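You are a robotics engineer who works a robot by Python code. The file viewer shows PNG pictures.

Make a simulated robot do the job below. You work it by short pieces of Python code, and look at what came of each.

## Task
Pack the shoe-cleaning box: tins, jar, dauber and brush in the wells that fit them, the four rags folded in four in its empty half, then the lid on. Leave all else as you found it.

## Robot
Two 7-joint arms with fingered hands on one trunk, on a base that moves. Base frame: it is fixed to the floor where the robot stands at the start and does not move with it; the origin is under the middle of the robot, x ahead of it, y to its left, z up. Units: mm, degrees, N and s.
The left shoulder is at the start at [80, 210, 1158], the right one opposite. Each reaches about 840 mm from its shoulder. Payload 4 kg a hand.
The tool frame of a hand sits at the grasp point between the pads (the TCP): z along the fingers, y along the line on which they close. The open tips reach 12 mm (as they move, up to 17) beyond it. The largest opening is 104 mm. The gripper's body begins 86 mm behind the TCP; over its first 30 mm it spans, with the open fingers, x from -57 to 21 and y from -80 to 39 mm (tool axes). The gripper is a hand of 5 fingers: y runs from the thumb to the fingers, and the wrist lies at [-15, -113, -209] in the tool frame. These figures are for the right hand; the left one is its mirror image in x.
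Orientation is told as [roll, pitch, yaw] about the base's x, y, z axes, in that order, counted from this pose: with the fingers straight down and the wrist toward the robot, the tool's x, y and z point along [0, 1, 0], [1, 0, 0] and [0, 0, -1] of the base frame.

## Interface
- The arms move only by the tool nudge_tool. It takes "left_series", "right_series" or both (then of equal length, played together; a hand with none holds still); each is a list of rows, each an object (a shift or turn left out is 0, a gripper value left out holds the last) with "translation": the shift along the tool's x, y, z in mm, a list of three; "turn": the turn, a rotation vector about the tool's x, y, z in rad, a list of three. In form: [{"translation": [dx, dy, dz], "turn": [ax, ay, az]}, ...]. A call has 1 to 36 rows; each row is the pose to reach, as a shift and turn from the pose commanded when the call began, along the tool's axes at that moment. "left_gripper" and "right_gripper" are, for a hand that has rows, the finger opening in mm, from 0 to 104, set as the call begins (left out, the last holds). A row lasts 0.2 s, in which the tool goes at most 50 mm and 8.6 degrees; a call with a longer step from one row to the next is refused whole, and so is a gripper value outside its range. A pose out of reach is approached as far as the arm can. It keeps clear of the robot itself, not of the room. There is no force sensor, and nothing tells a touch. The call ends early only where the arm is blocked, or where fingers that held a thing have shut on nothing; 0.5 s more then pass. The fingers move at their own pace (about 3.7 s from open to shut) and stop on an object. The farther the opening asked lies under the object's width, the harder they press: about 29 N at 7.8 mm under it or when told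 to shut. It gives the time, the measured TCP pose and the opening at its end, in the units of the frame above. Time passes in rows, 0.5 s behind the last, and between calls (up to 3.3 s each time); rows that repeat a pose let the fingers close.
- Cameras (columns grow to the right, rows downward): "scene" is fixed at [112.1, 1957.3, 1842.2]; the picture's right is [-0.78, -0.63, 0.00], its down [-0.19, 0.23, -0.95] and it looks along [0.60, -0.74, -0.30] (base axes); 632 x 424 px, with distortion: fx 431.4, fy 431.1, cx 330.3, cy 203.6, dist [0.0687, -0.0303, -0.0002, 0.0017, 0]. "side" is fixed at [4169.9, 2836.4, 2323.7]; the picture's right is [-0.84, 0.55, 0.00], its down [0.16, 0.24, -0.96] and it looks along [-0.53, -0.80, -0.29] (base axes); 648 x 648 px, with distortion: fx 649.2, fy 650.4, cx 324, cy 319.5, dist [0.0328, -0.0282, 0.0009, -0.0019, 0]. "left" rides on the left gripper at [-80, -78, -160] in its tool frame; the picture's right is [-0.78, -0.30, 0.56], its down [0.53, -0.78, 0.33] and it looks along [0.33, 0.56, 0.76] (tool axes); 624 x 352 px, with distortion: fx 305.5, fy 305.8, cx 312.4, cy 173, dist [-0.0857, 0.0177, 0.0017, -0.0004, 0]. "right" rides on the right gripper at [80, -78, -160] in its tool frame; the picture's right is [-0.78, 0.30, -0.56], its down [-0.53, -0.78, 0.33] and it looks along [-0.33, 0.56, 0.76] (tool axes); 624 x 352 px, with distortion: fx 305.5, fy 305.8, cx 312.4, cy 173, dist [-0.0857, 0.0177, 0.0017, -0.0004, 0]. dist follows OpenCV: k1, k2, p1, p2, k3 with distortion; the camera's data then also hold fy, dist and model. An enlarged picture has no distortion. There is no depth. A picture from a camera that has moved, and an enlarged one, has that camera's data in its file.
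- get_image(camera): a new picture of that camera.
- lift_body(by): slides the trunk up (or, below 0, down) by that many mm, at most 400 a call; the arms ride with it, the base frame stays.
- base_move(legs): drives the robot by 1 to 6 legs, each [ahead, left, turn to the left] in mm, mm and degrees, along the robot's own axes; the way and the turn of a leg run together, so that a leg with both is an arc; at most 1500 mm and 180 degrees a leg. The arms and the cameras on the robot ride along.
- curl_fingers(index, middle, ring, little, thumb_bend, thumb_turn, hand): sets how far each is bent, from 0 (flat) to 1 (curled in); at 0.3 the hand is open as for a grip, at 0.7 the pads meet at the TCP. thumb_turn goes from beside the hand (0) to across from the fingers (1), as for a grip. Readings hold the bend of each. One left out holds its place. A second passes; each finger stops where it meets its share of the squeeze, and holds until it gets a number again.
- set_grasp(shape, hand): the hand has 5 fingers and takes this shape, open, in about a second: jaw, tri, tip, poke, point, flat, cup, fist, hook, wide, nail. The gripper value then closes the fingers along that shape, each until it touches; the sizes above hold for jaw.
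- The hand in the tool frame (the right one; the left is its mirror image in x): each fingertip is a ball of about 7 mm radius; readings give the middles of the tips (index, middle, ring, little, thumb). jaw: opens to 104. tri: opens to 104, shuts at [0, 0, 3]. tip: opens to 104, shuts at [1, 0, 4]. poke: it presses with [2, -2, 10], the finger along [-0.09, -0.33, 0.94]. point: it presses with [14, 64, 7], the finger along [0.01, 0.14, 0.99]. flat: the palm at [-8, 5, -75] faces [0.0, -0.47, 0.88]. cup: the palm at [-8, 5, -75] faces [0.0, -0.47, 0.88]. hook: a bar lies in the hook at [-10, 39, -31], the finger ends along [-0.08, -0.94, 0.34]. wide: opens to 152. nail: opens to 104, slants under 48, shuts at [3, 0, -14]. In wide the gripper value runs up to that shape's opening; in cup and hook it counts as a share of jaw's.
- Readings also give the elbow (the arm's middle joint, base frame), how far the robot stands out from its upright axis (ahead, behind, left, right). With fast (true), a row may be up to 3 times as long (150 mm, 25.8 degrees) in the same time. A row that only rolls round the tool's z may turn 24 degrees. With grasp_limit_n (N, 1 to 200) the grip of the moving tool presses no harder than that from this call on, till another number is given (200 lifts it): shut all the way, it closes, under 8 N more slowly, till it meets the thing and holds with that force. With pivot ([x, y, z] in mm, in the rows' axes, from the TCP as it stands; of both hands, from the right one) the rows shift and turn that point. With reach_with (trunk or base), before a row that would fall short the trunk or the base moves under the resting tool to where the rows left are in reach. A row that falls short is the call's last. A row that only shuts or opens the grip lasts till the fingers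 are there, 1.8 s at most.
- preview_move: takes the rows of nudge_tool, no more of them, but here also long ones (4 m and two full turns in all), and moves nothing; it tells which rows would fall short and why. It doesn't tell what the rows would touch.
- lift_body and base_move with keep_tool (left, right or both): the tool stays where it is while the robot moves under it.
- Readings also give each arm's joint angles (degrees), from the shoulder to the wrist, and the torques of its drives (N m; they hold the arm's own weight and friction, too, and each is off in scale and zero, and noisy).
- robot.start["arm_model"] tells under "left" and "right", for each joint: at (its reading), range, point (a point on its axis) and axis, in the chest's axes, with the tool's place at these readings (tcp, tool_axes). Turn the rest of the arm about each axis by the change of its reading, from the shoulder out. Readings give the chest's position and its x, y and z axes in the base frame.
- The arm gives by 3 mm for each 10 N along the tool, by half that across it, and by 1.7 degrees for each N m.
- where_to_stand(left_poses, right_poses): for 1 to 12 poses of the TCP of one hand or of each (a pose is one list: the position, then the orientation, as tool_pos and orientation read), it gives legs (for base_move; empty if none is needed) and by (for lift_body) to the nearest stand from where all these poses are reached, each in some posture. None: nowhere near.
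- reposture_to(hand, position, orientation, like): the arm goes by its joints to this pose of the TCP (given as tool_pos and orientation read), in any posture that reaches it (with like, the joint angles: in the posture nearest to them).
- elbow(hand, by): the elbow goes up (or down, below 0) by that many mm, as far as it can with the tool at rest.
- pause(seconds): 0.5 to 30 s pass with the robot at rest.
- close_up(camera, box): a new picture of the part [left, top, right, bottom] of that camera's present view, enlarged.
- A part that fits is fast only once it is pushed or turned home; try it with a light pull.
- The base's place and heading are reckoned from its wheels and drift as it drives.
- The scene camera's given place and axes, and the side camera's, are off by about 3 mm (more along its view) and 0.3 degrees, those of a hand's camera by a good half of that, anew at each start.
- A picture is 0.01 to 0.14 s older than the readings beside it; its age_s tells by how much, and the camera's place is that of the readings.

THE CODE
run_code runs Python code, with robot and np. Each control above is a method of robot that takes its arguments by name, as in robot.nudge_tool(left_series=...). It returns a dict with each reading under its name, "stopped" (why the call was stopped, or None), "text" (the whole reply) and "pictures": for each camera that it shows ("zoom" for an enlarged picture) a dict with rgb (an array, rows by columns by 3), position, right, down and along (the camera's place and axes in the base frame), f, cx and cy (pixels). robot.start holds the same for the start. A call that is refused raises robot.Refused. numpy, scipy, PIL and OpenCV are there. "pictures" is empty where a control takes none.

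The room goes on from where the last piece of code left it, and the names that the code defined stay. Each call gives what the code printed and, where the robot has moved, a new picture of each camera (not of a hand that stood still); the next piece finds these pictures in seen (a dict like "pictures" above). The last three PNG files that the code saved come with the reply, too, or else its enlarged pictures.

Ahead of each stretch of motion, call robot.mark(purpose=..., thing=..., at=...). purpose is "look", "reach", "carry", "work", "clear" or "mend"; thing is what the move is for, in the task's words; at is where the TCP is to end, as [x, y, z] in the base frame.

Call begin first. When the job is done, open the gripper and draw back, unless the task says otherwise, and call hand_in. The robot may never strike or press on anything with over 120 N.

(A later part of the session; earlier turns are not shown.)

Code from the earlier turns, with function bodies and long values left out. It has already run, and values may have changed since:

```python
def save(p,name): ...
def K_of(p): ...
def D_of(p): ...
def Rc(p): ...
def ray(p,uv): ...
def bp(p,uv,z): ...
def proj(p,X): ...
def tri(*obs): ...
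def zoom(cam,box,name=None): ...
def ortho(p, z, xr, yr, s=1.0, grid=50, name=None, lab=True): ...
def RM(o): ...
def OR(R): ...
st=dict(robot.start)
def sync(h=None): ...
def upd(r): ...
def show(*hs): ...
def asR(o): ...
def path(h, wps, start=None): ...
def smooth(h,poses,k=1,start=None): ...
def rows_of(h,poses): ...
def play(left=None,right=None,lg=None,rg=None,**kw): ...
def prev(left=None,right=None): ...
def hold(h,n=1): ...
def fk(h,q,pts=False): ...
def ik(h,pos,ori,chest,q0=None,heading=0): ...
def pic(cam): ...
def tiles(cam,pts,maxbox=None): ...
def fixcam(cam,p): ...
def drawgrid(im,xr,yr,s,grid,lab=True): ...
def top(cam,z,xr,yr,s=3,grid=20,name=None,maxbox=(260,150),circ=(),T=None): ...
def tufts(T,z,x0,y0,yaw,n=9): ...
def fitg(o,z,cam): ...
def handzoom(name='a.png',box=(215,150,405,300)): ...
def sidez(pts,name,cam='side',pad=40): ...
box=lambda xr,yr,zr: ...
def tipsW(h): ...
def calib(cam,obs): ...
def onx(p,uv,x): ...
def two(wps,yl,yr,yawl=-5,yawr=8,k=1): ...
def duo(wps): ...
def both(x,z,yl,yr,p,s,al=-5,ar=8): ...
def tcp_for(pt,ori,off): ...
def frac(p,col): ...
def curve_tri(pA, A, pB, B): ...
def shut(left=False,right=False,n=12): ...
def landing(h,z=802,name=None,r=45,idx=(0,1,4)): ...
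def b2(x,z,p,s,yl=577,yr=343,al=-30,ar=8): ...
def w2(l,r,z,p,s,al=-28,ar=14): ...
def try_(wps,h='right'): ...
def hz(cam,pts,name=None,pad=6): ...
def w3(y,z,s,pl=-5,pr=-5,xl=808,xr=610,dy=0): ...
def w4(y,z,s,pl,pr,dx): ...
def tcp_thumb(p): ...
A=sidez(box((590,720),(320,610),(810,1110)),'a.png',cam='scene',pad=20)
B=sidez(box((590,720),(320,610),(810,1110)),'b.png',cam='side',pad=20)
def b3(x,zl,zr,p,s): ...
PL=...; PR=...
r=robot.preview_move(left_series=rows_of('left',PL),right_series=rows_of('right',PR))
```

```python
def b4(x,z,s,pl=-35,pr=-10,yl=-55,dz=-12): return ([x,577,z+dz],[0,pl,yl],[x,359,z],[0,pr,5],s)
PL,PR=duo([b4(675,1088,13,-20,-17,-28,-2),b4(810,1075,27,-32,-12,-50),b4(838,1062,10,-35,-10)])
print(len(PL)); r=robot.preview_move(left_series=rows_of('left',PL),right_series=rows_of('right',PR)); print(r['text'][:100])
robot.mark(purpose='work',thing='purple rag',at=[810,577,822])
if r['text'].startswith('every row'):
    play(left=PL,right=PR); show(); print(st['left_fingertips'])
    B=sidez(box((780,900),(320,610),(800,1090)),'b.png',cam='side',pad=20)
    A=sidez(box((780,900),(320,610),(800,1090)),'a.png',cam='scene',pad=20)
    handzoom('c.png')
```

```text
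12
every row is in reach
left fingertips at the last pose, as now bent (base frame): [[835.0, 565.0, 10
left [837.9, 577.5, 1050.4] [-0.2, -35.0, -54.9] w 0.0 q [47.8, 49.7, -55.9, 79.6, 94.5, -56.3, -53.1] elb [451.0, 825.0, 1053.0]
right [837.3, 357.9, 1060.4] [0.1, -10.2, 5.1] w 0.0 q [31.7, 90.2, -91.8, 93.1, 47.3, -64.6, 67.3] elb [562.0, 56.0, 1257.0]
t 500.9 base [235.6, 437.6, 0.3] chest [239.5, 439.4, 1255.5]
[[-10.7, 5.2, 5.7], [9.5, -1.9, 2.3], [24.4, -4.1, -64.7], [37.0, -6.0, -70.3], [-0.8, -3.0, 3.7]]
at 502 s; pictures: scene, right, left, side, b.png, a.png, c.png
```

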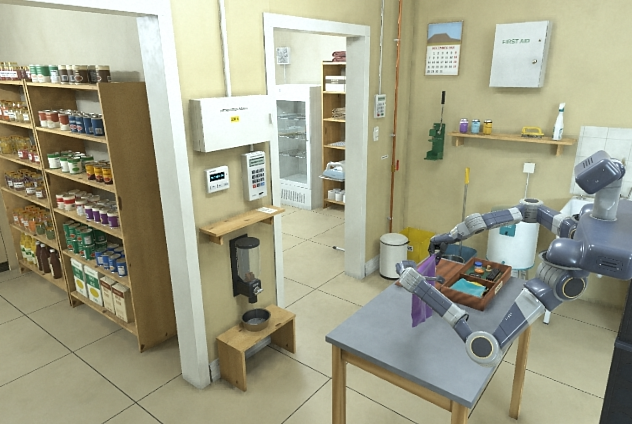

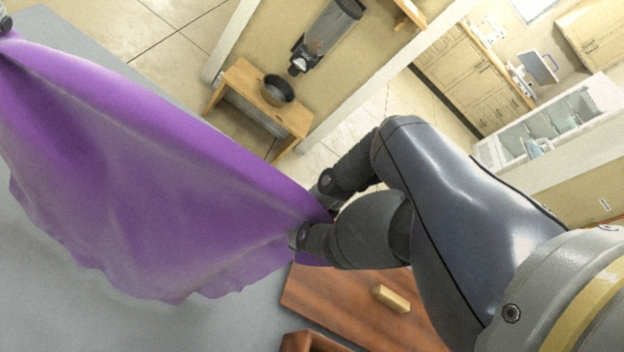

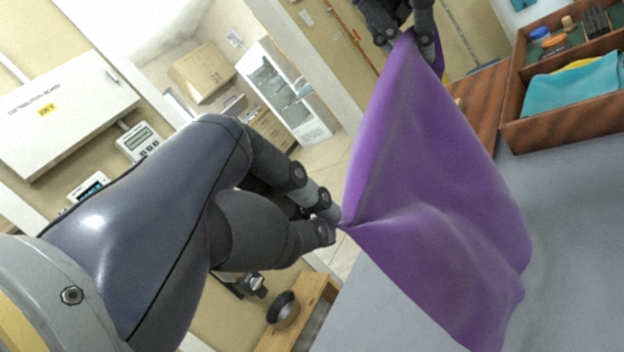

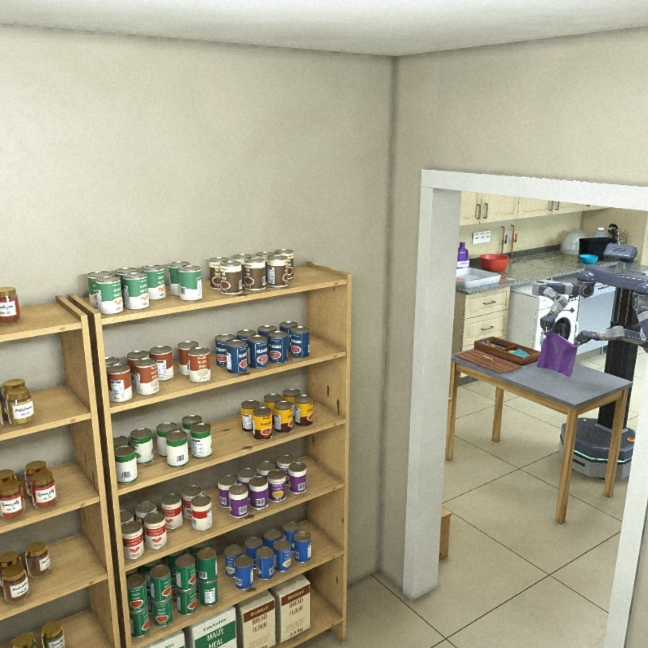

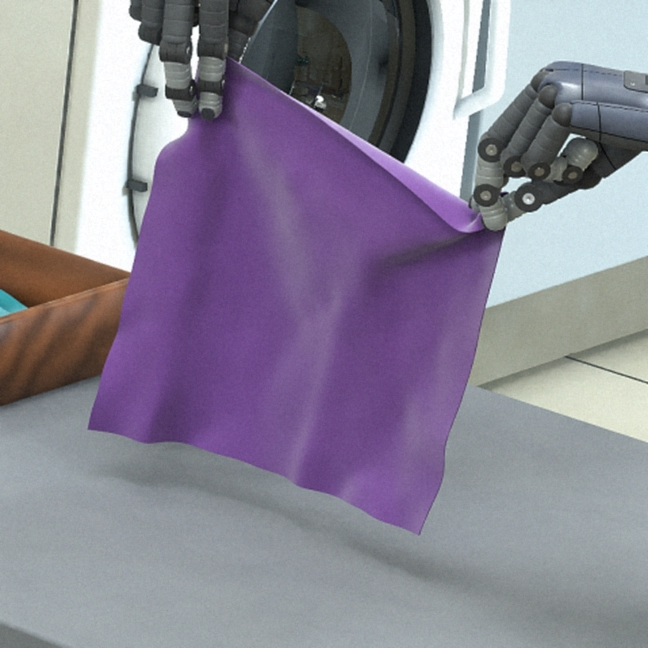

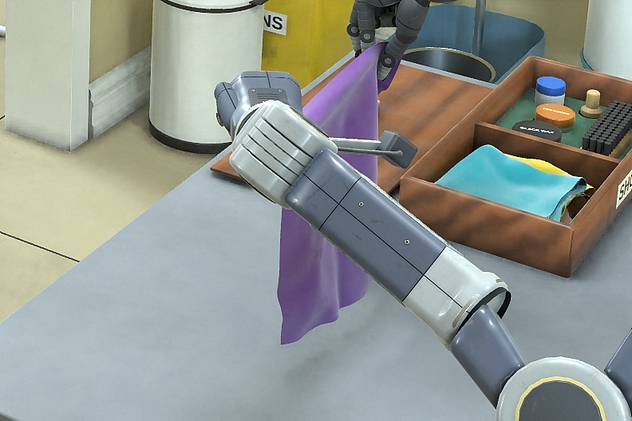

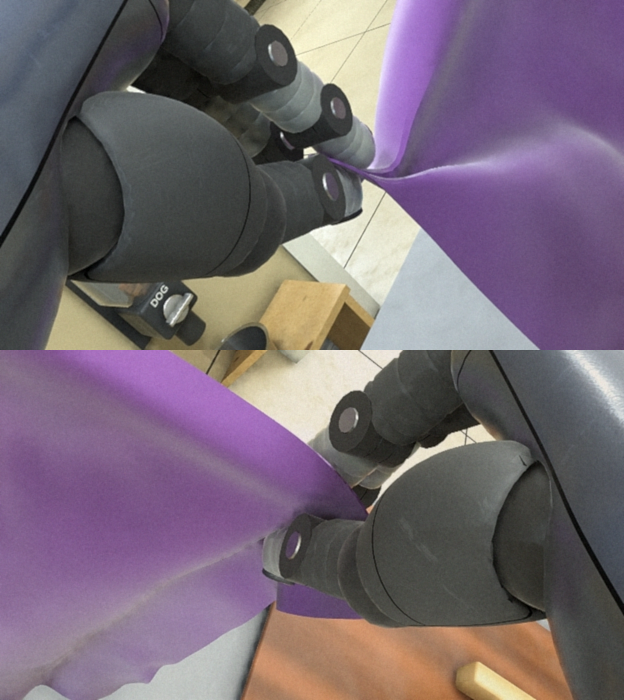

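```python
def b5(x,z,s,dx=0,dz=0,pl=-35,pr=-10): return ([x+dx,577,z+dz],[0,pl,-55],[x,359,z],[0,pr,5],s)
PL,PR=duo([b5(833,1040,12,0,-14),b5(810,1008,20,2,-14),b5(745,950,30,8,-10),b5(675,900,29,12,-5),b5(616,880,21,14,0,-30,-8)])
r=robot.preview_move(left_series=rows_of('left',PL),right_series=rows_of('right',PR)); print(r['text'][:100])
if r['text'].startswith('every row'):
    play(left=PL,right=PR); show(); print(st['left_fingertips'])
    im=top('scene',802,(600,900),(280,640),s=2,grid=20,name='a.png')
    B=sidez(box((600,860),(310,600),(800,900)),'b.png',cam='side')
    im=top('side',802,(600,900),(280,640),s=2,grid=20,name='c.png')
```

```text
every row is in reach
left fingertips at the last pose, as now bent (base frame): [[627.0, 564.0, 87
left [630.5, 576.1, 880.1] [0.1, -30.3, -54.8] w 0.0 q [88.1, -15.8, -50.0, 103.1, 55.5, -95.3, -89.5] elb [297.0, 556.0, 970.0]
right [616.1, 357.8, 878.2] [0.0, -8.0, 5.0] w 0.0 q [41.7, 62.4, -128.0, 120.4, -0.1, -79.8, 99.2] elb [510.0, 38.0, 1128.0]
t 506.2 base [235.6, 437.6, 0.3] chest [238.3, 438.9, 1255.4]
[[-10.7, 5.2, 5.7], [9.5, -1.9, 2.3], [24.4, -4.1, -64.7], [37.0, -6.0, -70.3], [-0.8, -3.0, 3.7]]
at 506 s; pictures: scene, right, left, side, a.png, b.png, c.png
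```

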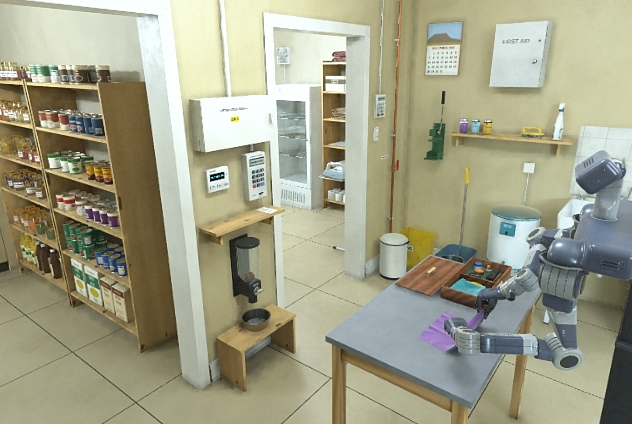

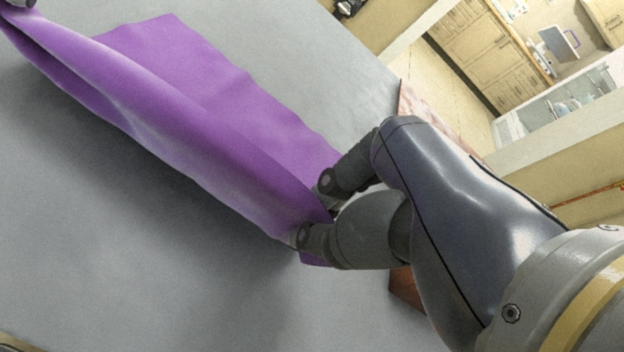

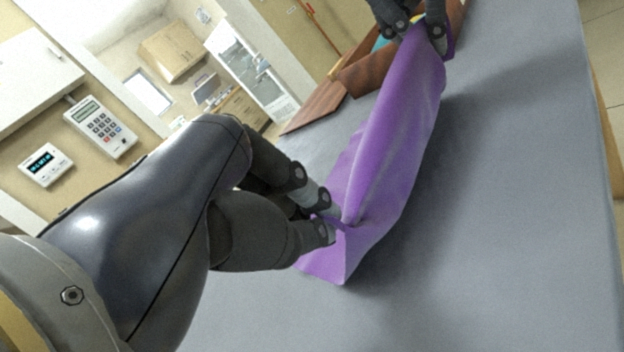

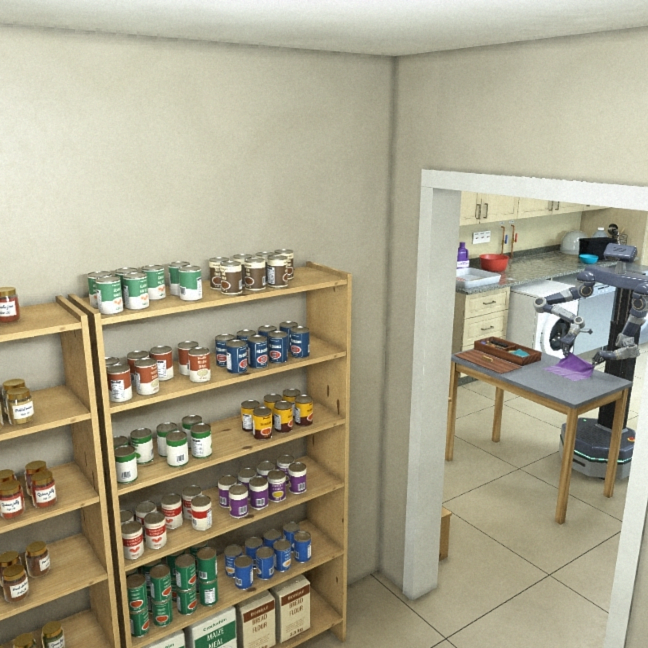

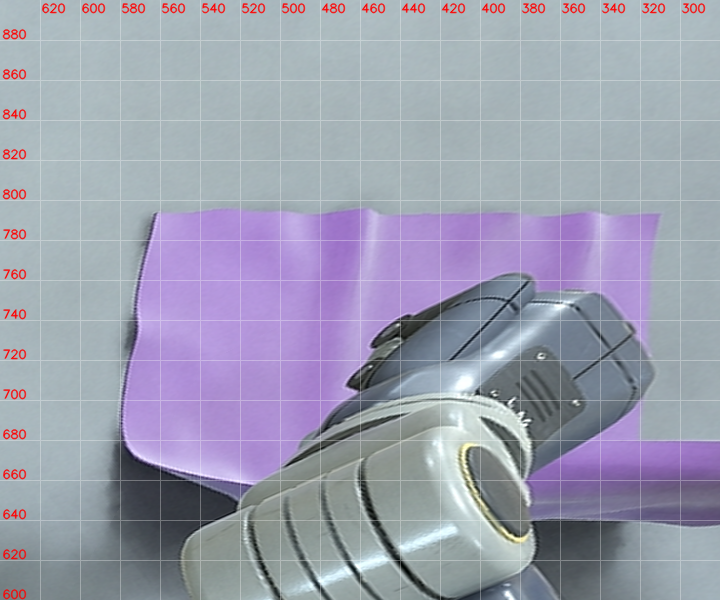

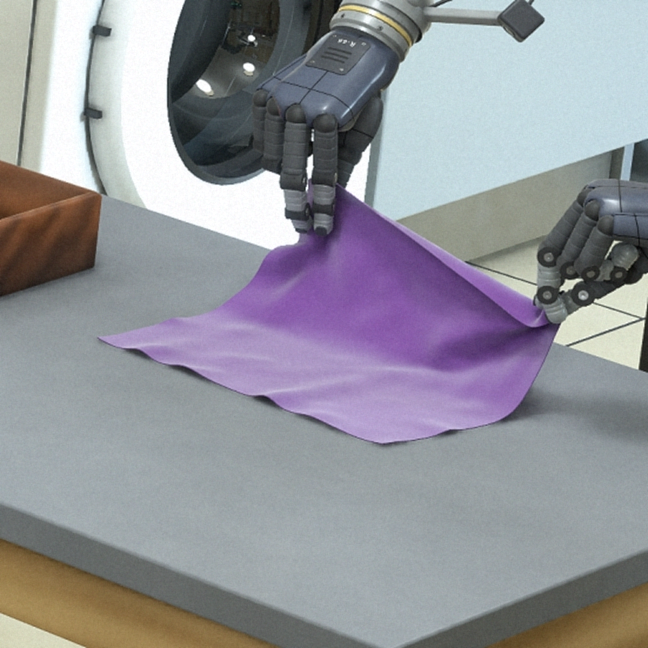

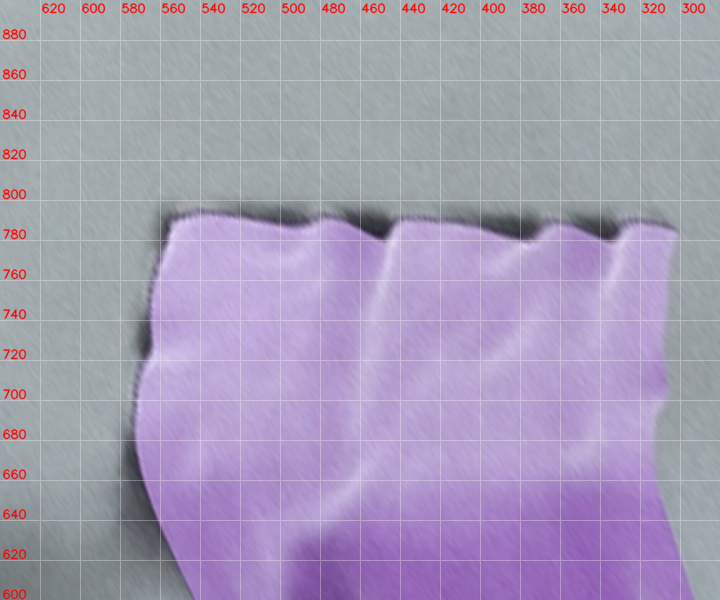

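```python
def w6(l,r,pl,pr,s): return (l,[0,pl,-52],r,[0,pr,3],s)
PL,PR=duo([w6([668,571,888],[668,354,903],-30,-2,22),w6([706,564,880],[712,347,893],-28,4,22),w6([737,557,860],[748,340,866],-26,10,20),w6([753,553,843],[766,336,845],-25,13,14)])
print([round(float(np.linalg.norm(a[0]-b[0]))) for a,b in zip(PL,PR)])
r=robot.preview_move(left_series=rows_of('left',PL),right_series=rows_of('right',PR)); print(r['text'][:100])
if r['text'].startswith('every row'):
    play(left=PL,right=PR); show(); print(st['left_fingertips'])
    im=top('scene',802,(620,860),(280,620),s=2.2,grid=20,name='a.png')
    B=sidez(box((640,820),(310,590),(800,860)),'b.png',cam='side')
    il=top('left',802,(620,860),(440,620),s=2.2,grid=20); ir=top('right',802,(620,860),(280,460),s=2.2,grid=20); save(np.hstack([il,ir]),'c.png')
```

```text
[218, 218, 218, 217, 217, 217, 217, 217, 217, 217, 217]
every row is in reach
left fingertips at the last pose, as now bent (base frame): [[751.0, 541.0, 84
left [754.1, 553.0, 843.8] [-0.3, -25.0, -51.6] w 0.0 q [60.3, 20.2, -66.5, 81.1, 73.1, -53.0, -67.1] elb [346.0, 742.0, 970.0]
right [765.5, 334.6, 843.0] [0.2, 13.2, 3.2] w 0.0 q [30.6, 70.8, -105.8, 80.3, 50.8, -58.6, 61.5] elb [553.0, 68.0, 1161.0]
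t 509.0 base [235.6, 437.6, 0.3] chest [239.4, 439.2, 1254.4]
[[-10.7, 5.2, 5.7], [9.5, -1.9, 2.3], [24.4, -4.1, -64.7], [37.0, -6.0, -70.3], [-0.8, -3.0, 3.7]]
at 509 s; pictures: scene, right, left, side, a.png, b.png, c.png
```

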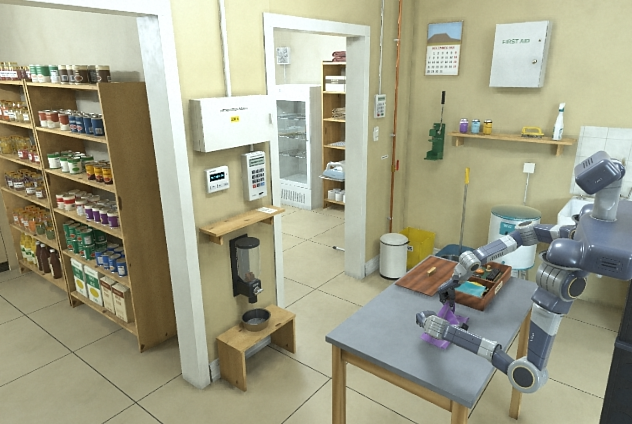

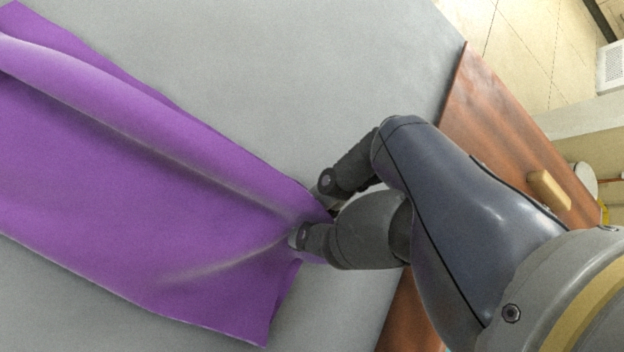

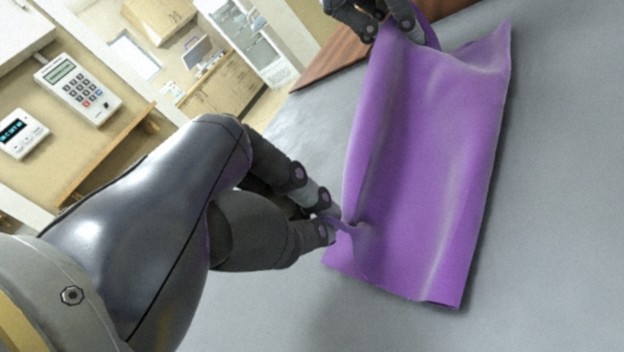

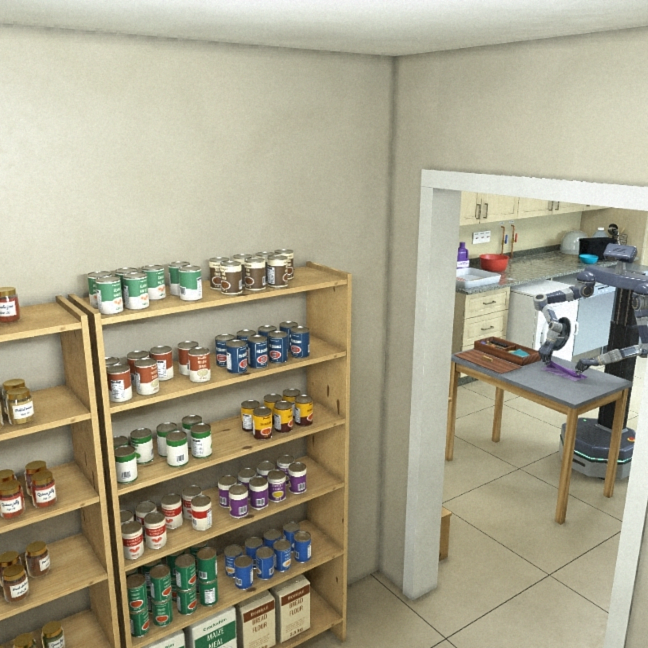

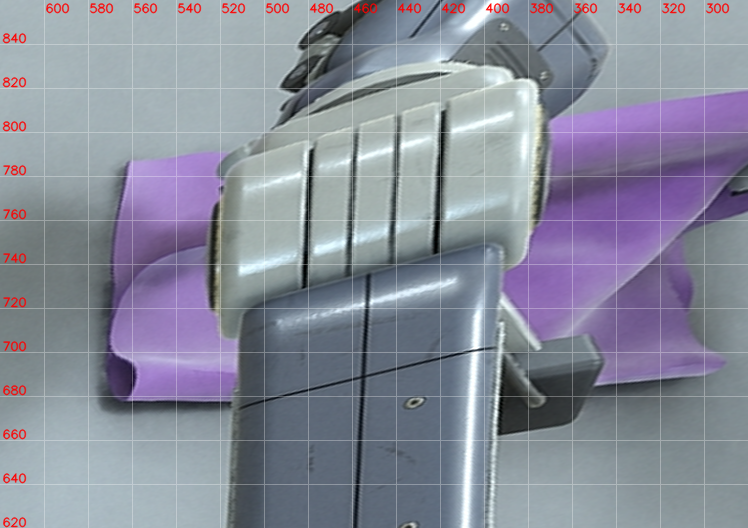

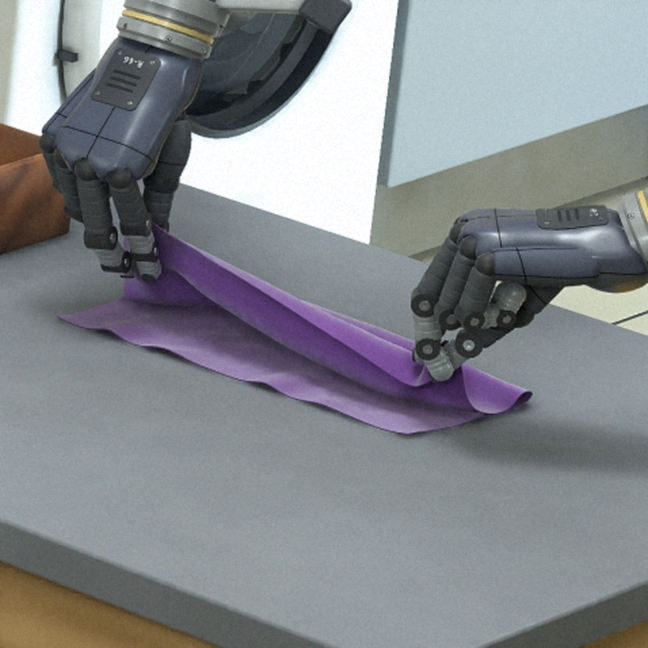

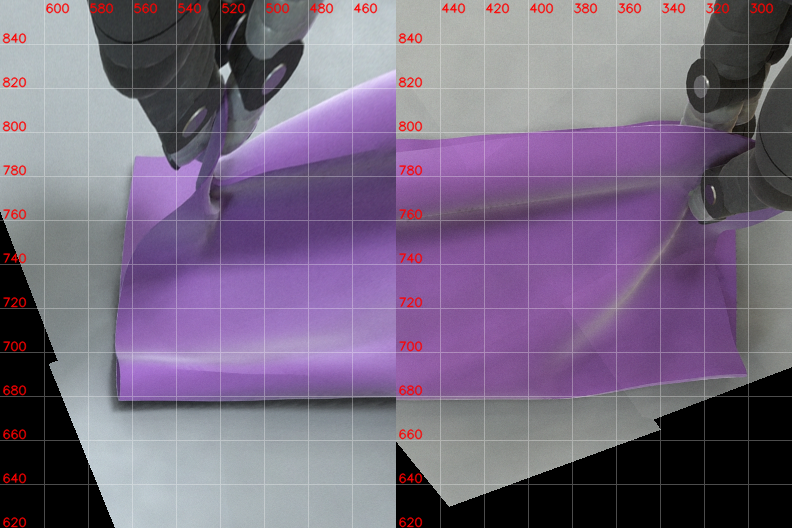

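```python
PL,PR=duo([w6([762,551,824],[769,334,823],-22,14,8)])
play(left=PL,right=PR); show()
robot.mark(purpose='clear',thing='purple rag',at=[760,620,910])
play(left=hold('left',1),right=hold('right',1),lg=30,rg=30); show()
PL=smooth('left',path('left',[([764,556,858],None,17),([765,620,910],[0,-15,-35],28)])); PR=smooth('right',path('right',[([772,333,862],None,19),([760,360,895],[0,4,25],22)]))
play(left=PL,right=PR); show()
B=sidez(box((640,820),(300,590),(800,850)),'b.png',cam='side')
il=top('left',803,(640,840),(280,620),s=2.2,grid=20); ir=top('right',803,(640,840),(280,620),s=2.2,grid=20); save(np.vstack([il,ir]),'c.png')
```

```text
left [762.6, 550.2, 824.4] [0.0, -22.2, -51.8] w 0.0 q [55.5, 22.7, -66.1, 76.7, 72.6, -50.0, -66.2] elb [361.0, 749.0, 976.0]
right [768.9, 333.3, 821.5] [0.2, 14.0, 3.2] w 0.0 q [29.2, 68.9, -107.0, 75.9, 51.1, -55.8, 60.2] elb [554.0, 76.0, 1153.0]
t 510.7 base [235.6, 437.6, 0.3] chest [239.1, 439.1, 1255.8]
left [762.6, 550.3, 824.4] [0.0, -22.2, -51.8] w 30.8 q [55.6, 22.7, -66.1, 76.7, 72.6, -50.0, -66.2] elb [361.0, 749.0, 976.0]
right [768.9, 333.3, 821.6] [0.2, 14.0, 3.2] w 29.1 q [29.2, 68.9, -107.0, 75.9, 51.1, -55.8, 60.2] elb [554.0, 76.0, 1153.0]
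t 512.2 base [235.6, 437.6, 0.3] chest [239.1, 439.1, 1255.8]
left [765.4, 620.0, 910.8] [-0.3, -15.3, -34.7] w 30.8 q [62.5, 26.4, -64.8, 95.8, 50.2, -59.8, -31.2] elb [356.1, 769.0, 983.0]
right [760.3, 359.0, 894.1] [-0.3, 3.9, 24.8] w 29.1 q [35.5, 76.1, -106.6, 91.0, 50.3, -48.9, 47.2] elb [544.0, 45.0, 1189.0]
t 514.1 base [235.6, 437.6, 0.3] chest [238.9, 439.1, 1255.4]
at 514 s; pictures: scene, right, left, side, b.png, c.png
```

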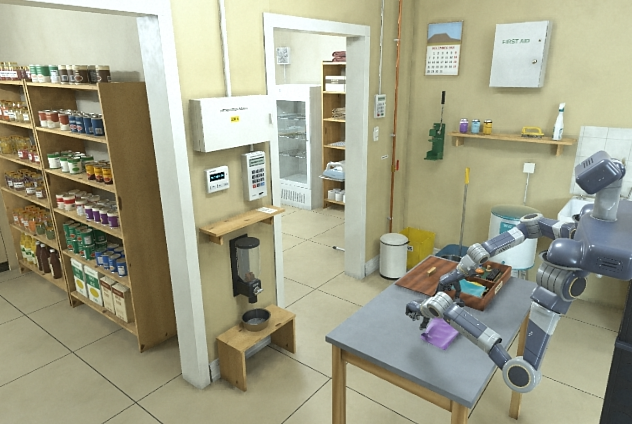

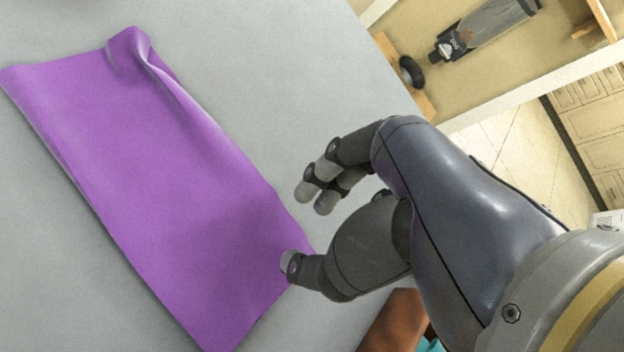

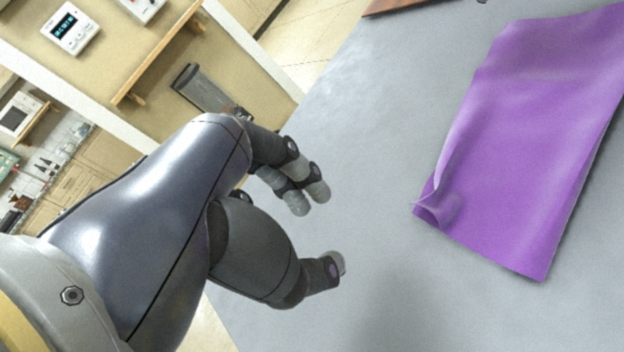

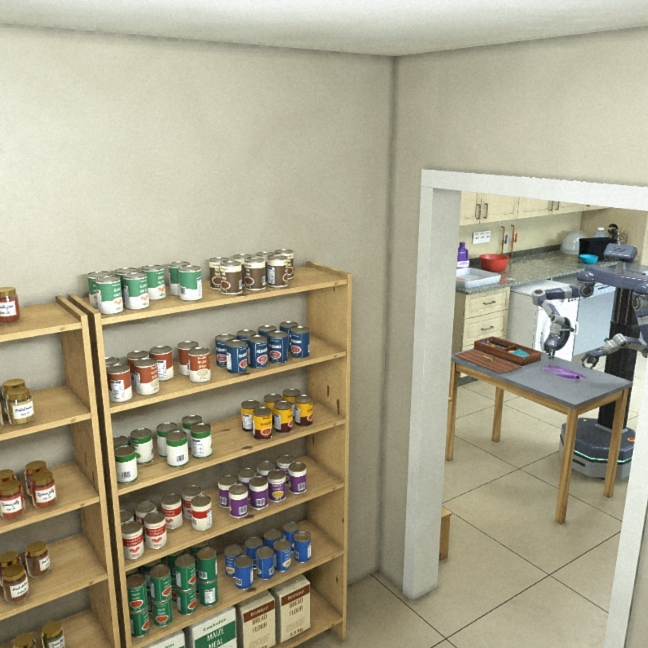

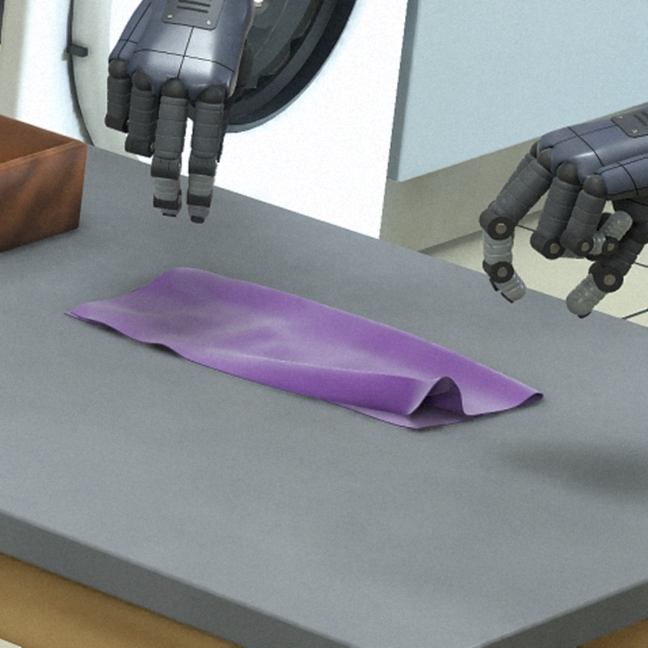

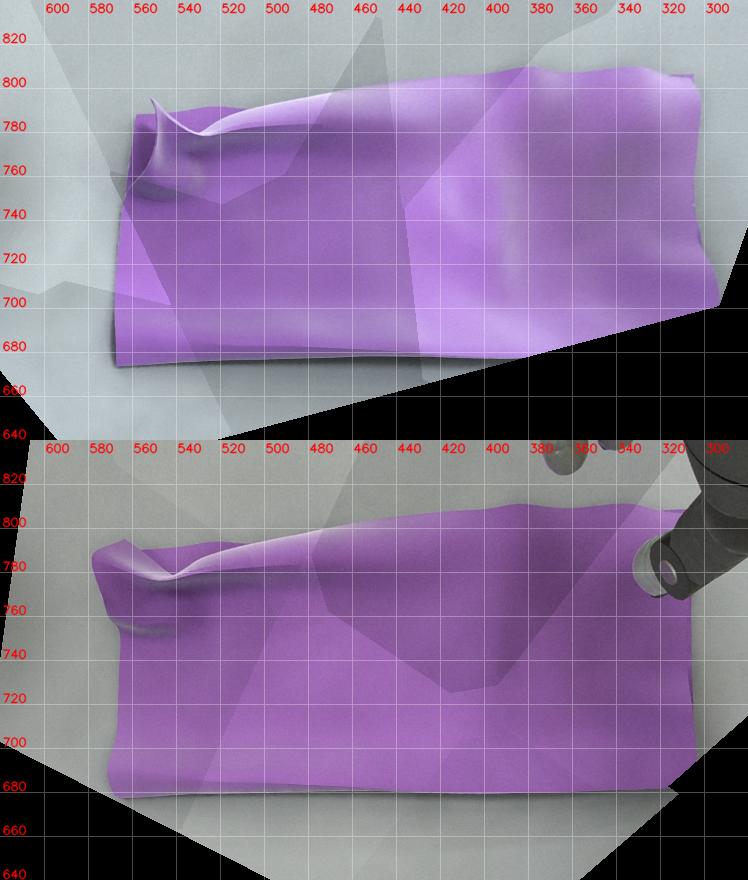

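```python
import inspect
show('left','right')
```

```text
left [765.4, 620.0, 910.8] [-0.3, -15.3, -34.7] w 30.8 q [62.5, 26.4, -64.8, 95.8, 50.2, -59.8, -31.2] elb [356.1, 769.0, 983.0]
right [760.3, 359.0, 894.1] [-0.3, 3.9, 24.8] w 29.1 q [35.5, 76.1, -106.6, 91.0, 50.3, -48.9, 47.2] elb [544.0, 45.0, 1189.0]
t 514.1 base [235.6, 437.6, 0.3] chest [238.9, 439.1, 1255.4]
at 514 s; pictures: none, as the robot has not moved
```

```python
a=top('left',805,(640,860),(270,600),s=2.5,grid=20)
b=top('right',805,(640,860),(270,600),s=2.5,grid=20)
save(np.vstack([a,b]),'a.png')
sidez(box((640,1130),(-230,620),(800,880)),'b.png',cam='scene')
sidez(box((640,1130),(-230,620),(800,880)),'c.png',cam='side')
```

```text
at 514 s; pictures: a.png, b.png, c.png
```

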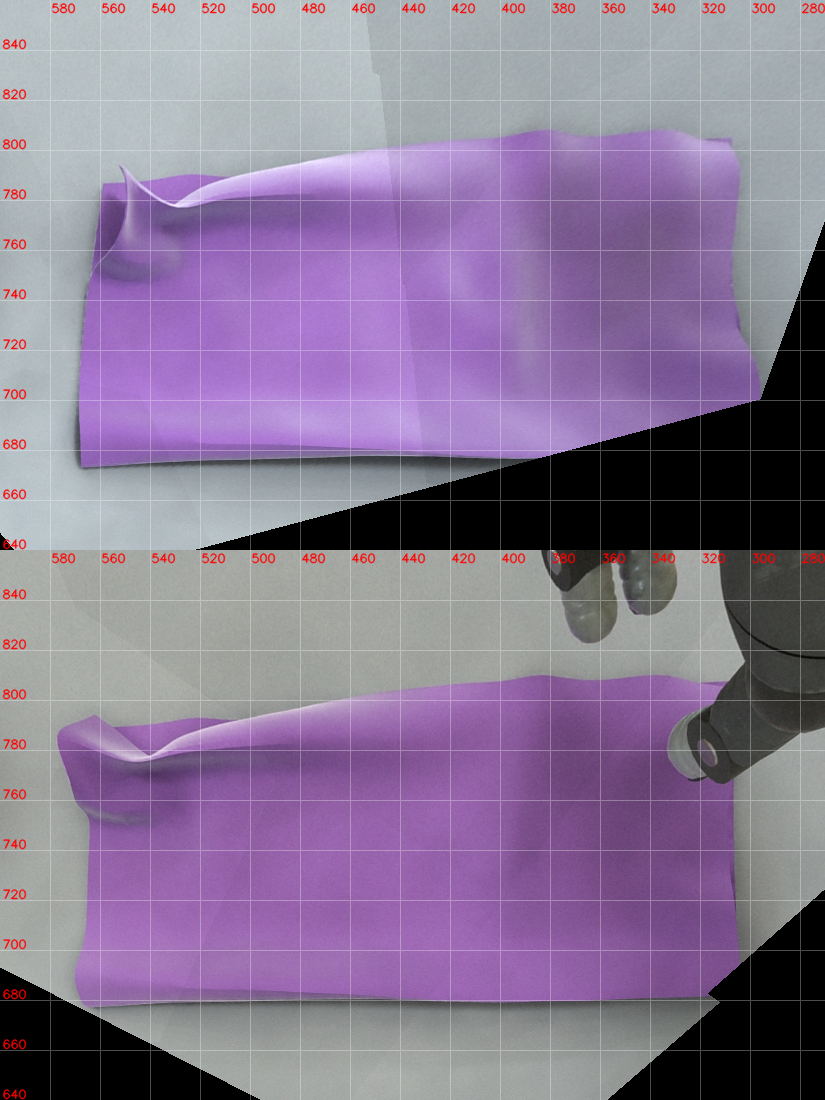

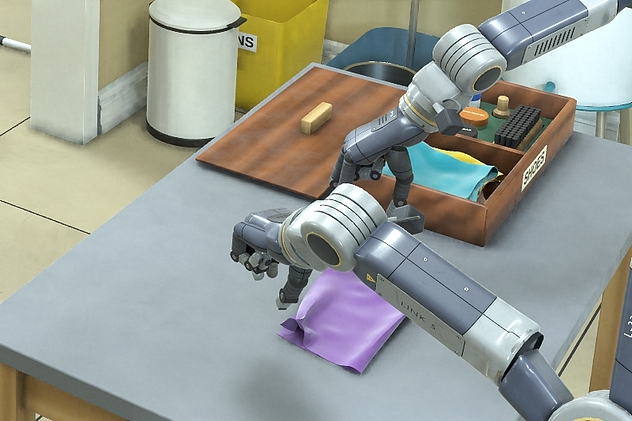

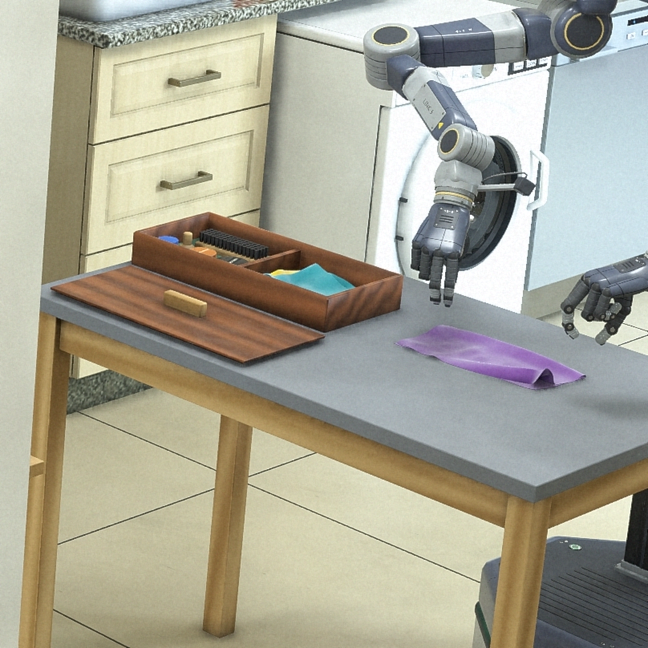

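```python
sync('left');sync('right')
R=smooth('right',path('right',[([746,420,870],[0,0,75],20),([742,435,832],[0,-0.8,89],15)]))
L=smooth('left',path('left',[([755,665,940],[0,-15,-35],12)]))
prev(L,R)
```

```text
every row is in reach
left fingertips at the last pose, as now bent (base frame): [[768.0, 645.0, 941.0], [779.0, 659.0, 942.0], [752.0, 697.0, 992.0], [757.0, 708.0, 998.0], [738.0, 677.0, 931.0]]
right fingertips at the last pose, as now bent (base frame): [[733.0, 458.0, 828.0], [750.0, 458.0, 828.0], [766.0, 427.0, 888.0], [777.0, 426.0, 894.0], [741.0, 413.0, 828.0]]
at 514 s; pictures: scene, side
```

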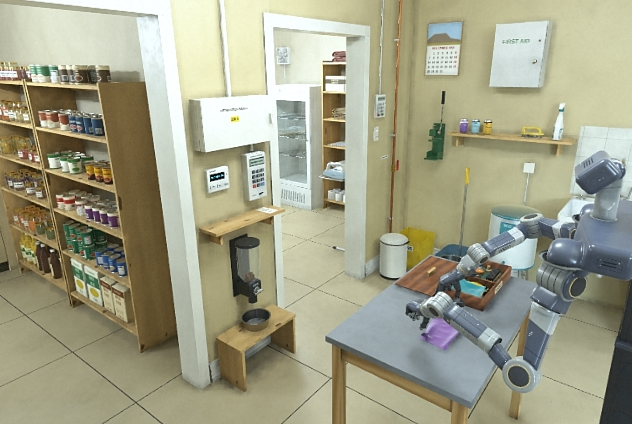

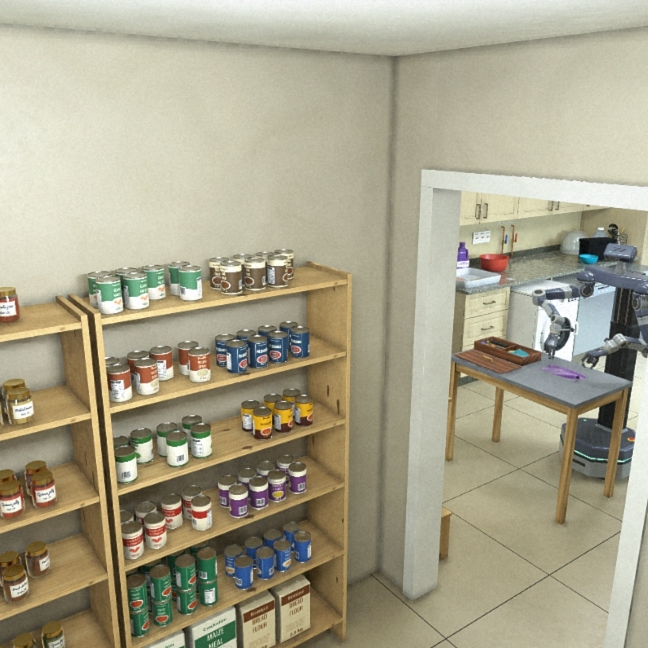

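```python
robot.mark(purpose='reach',thing='purple rag',at=[742,435,812])
r=play(left=L,right=R,rg=44)
show('left','right')
print(tipsW('right'))
a=top('left',805,(640,860),(270,600),s=2.5,grid=20)
b=top('right',805,(640,860),(270,600),s=2.5,grid=20)
save(np.vstack([a,b]),'a.png')
```

```text
left [754.7, 665.1, 939.6] [0.2, -14.9, -35.2] w 30.8 q [67.9, 30.6, -62.8, 98.1, 56.8, -66.2, -34.1] elb [352.0, 790.0, 992.0]
right [741.0, 436.0, 831.4] [0.3, -1.1, 89.4] w 40.9 q [23.2, 64.0, -97.3, 61.6, 105.4, -49.3, -64.0] elb [558.0, 106.0, 1126.0]
t 516.5 base [235.6, 437.6, 0.3] chest [239.1, 439.6, 1255.1]
[[733.17 464.06 827.88]
 [749.18 465.1  827.42]
 [766.61 427.46 887.32]
 [777.43 427.34 892.86]
 [741.47 406.37 827.23]]
at 516 s; pictures: scene, right, left, side, a.png
```

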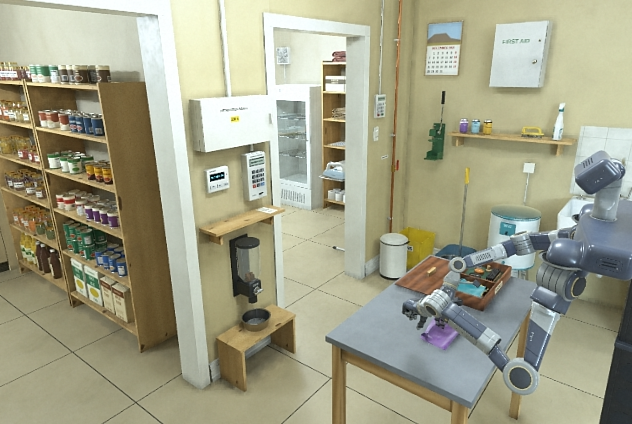

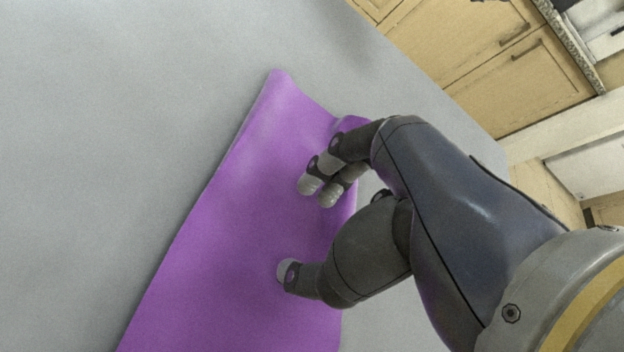

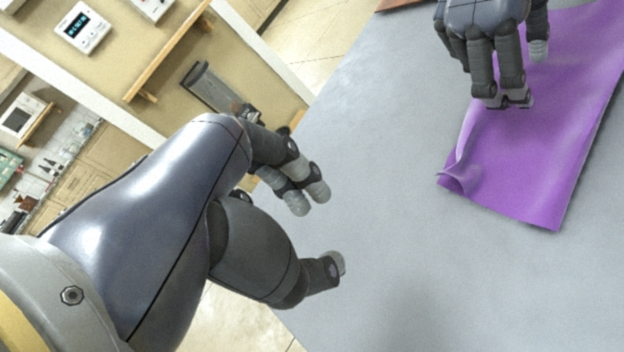

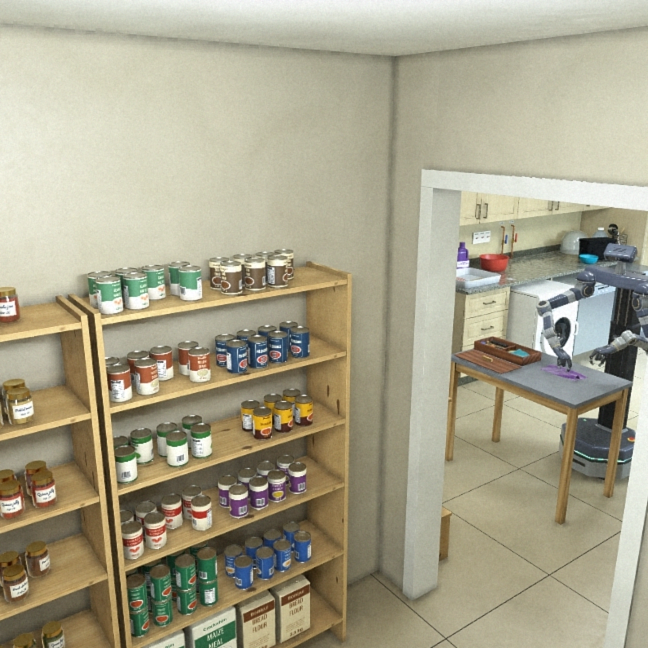

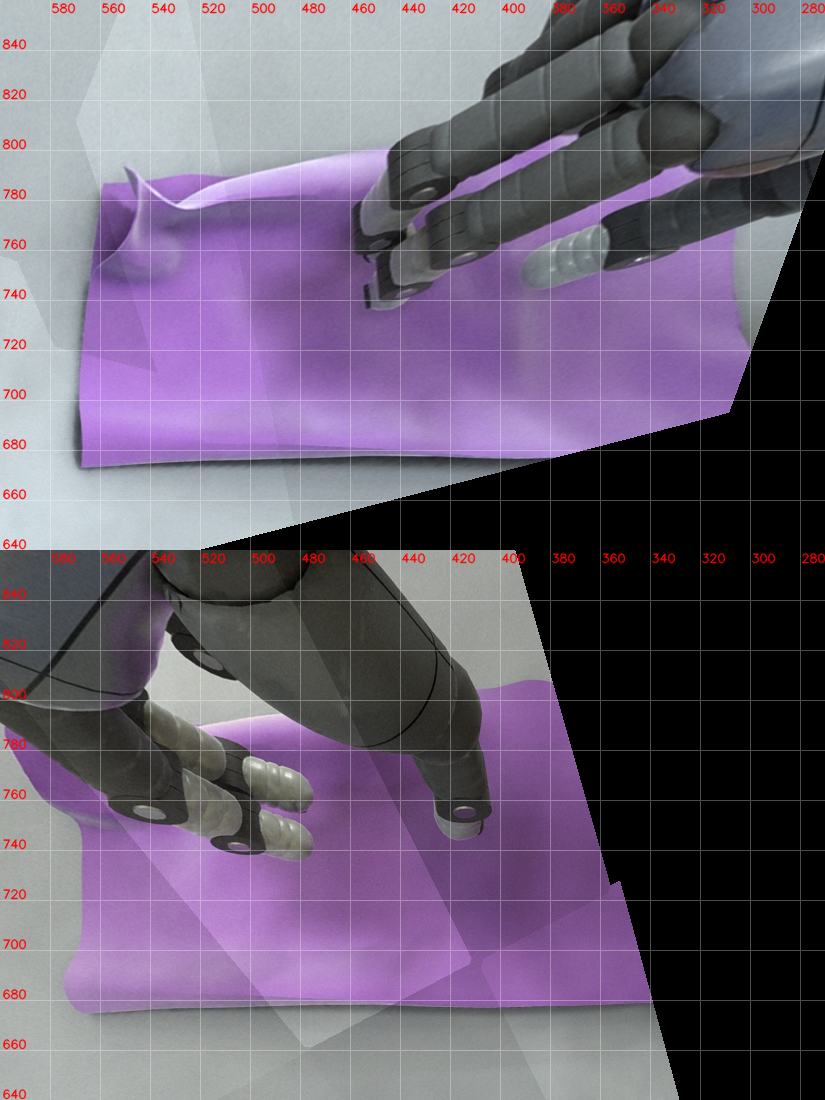

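```python
o=[0,-0.8,89]
r=play(right=path('right',[([742,434,816],o,10),([742,434,807],o,5)]))
show('right')
r=play(right=hold('right',1),rg=20,grasp_limit_n=25)
show('right'); print(tipsW('right'))
hz('left',box((670,810),(380,490),(800,840)),'a.png')
hz('right',box((670,810),(380,490),(800,840)),'b.png')
sidez(box((660,830),(290,580),(800,860)),'c.png',cam='side')
```

```text
right off by 6.0 [0.3 1.3 5.9]
right [742.3, 435.3, 812.9] [0.2, -0.7, 89.1] w 42.6 q [21.6, 62.5, -97.8, 58.2, 106.3, -48.2, -66.5] elb [558.0, 113.0, 1119.0]
t 517.7 base [235.6, 437.6, 0.3] chest [237.0, 439.6, 1254.8]
right [742.0, 435.8, 810.2] [0.2, -1.2, 89.2] w 18.2 q [21.9, 61.9, -97.6, 58.1, 106.5, -48.1, -67.4] elb [556.0, 113.0, 1116.0]
t 518.6 base [235.6, 437.6, 0.3] chest [238.2, 439.6, 1254.5]
[[733.96 448.07 807.58]
 [751.54 445.46 810.57]
 [766.5  427.7  869.97]
 [778.2  426.11 876.4 ]
 [739.61 435.47 813.  ]]
at 519 s; pictures: scene, right, side, a.png, b.png, c.png
```

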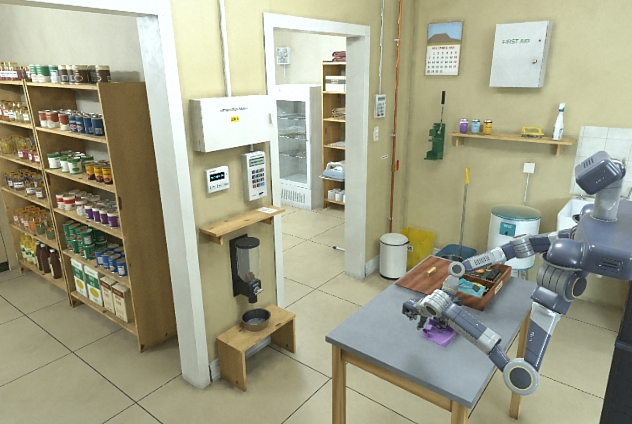

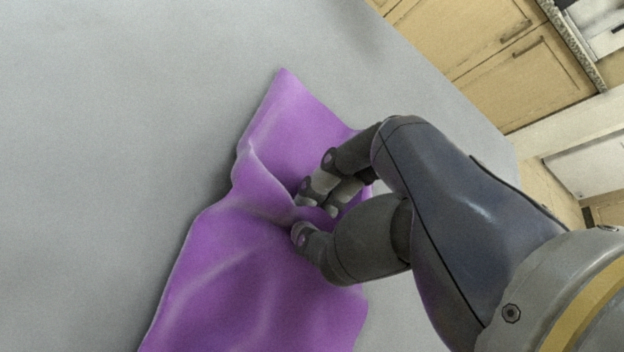

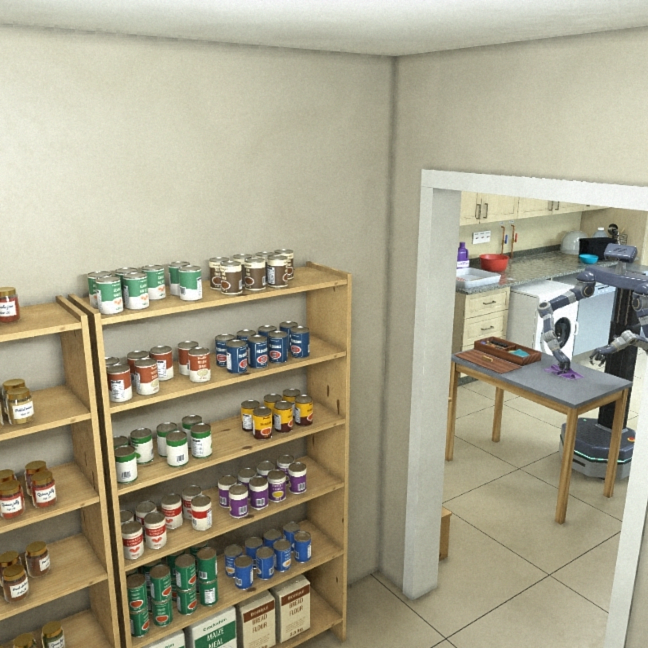

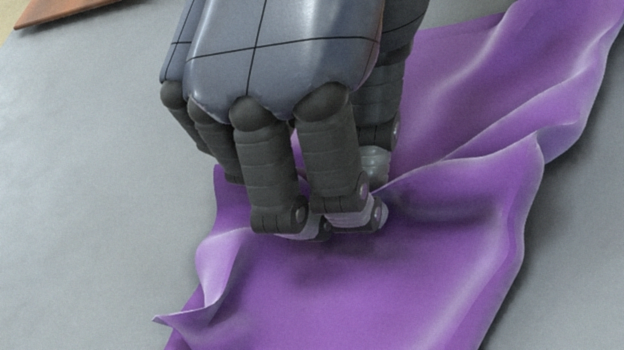

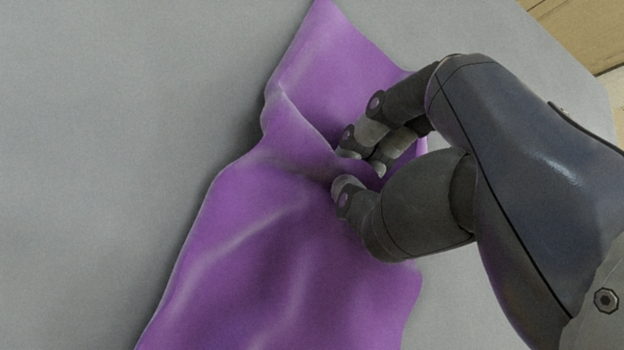

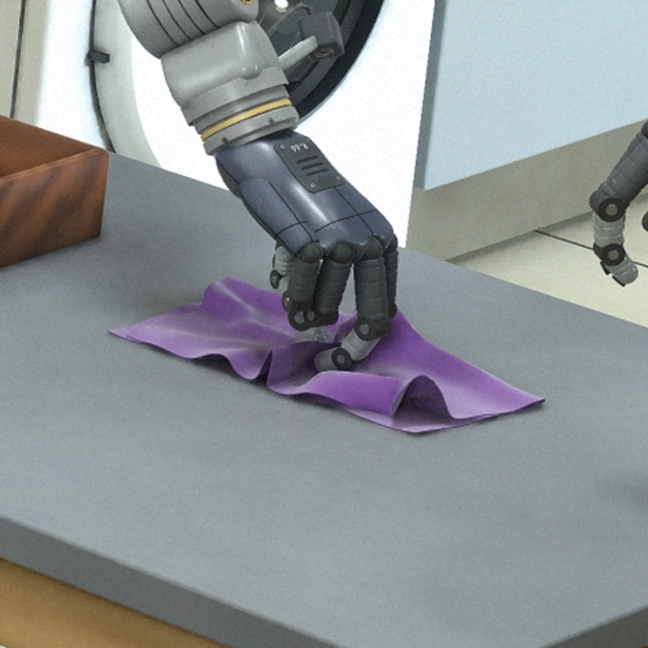

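```python
r=play(right=hold('right',1),rg=0,grasp_limit_n=14)
show('right'); print(tipsW('right'))
robot.mark(purpose='work',thing='purple rag',at=[745,434,962])
r=play(right=path('right',[([742,434,822],o,8),([742,434,850],o,14)]))
show('right'); print(tipsW('right'))
hz('left',box((670,810),(350,520),(800,860)),'a.png')
sidez(box((660,830),(290,580),(800,880)),'b.png',cam='scene')
sidez(box((660,830),(290,580),(800,880)),'c.png',cam='side')
```

```text
right off by 4.7 [0.5 1.9 4.3]
right [742.5, 435.9, 811.3] [0.2, -1.4, 89.1] w 6.5 q [21.9, 61.9, -97.5, 58.1, 106.6, -48.1, -67.4] elb [556.0, 112.0, 1116.0]
t 520.6 base [235.6, 437.6, 0.3] chest [238.1, 439.6, 1254.6]
[[733.81 443.83 807.52]
 [751.73 444.71 809.29]
 [768.41 428.75 874.36]
 [778.49 426.17 879.17]
 [741.72 430.84 810.28]]
right [741.9, 434.5, 850.4] [0.2, -1.1, 89.3] w 5.9 q [24.1, 66.7, -98.0, 64.3, 106.3, -49.7, -61.8] elb [561.0, 99.0, 1139.0]
t 521.9 base [235.6, 437.6, 0.3] chest [239.0, 439.6, 1255.0]
[[733.18 442.38 846.58]
 [749.07 440.65 848.39]
 [767.35 427.74 915.6 ]
 [779.65 426.9  919.84]
 [742.03 428.91 849.69]]
at 522 s; pictures: scene, right, side, a.png, b.png, c.png
```

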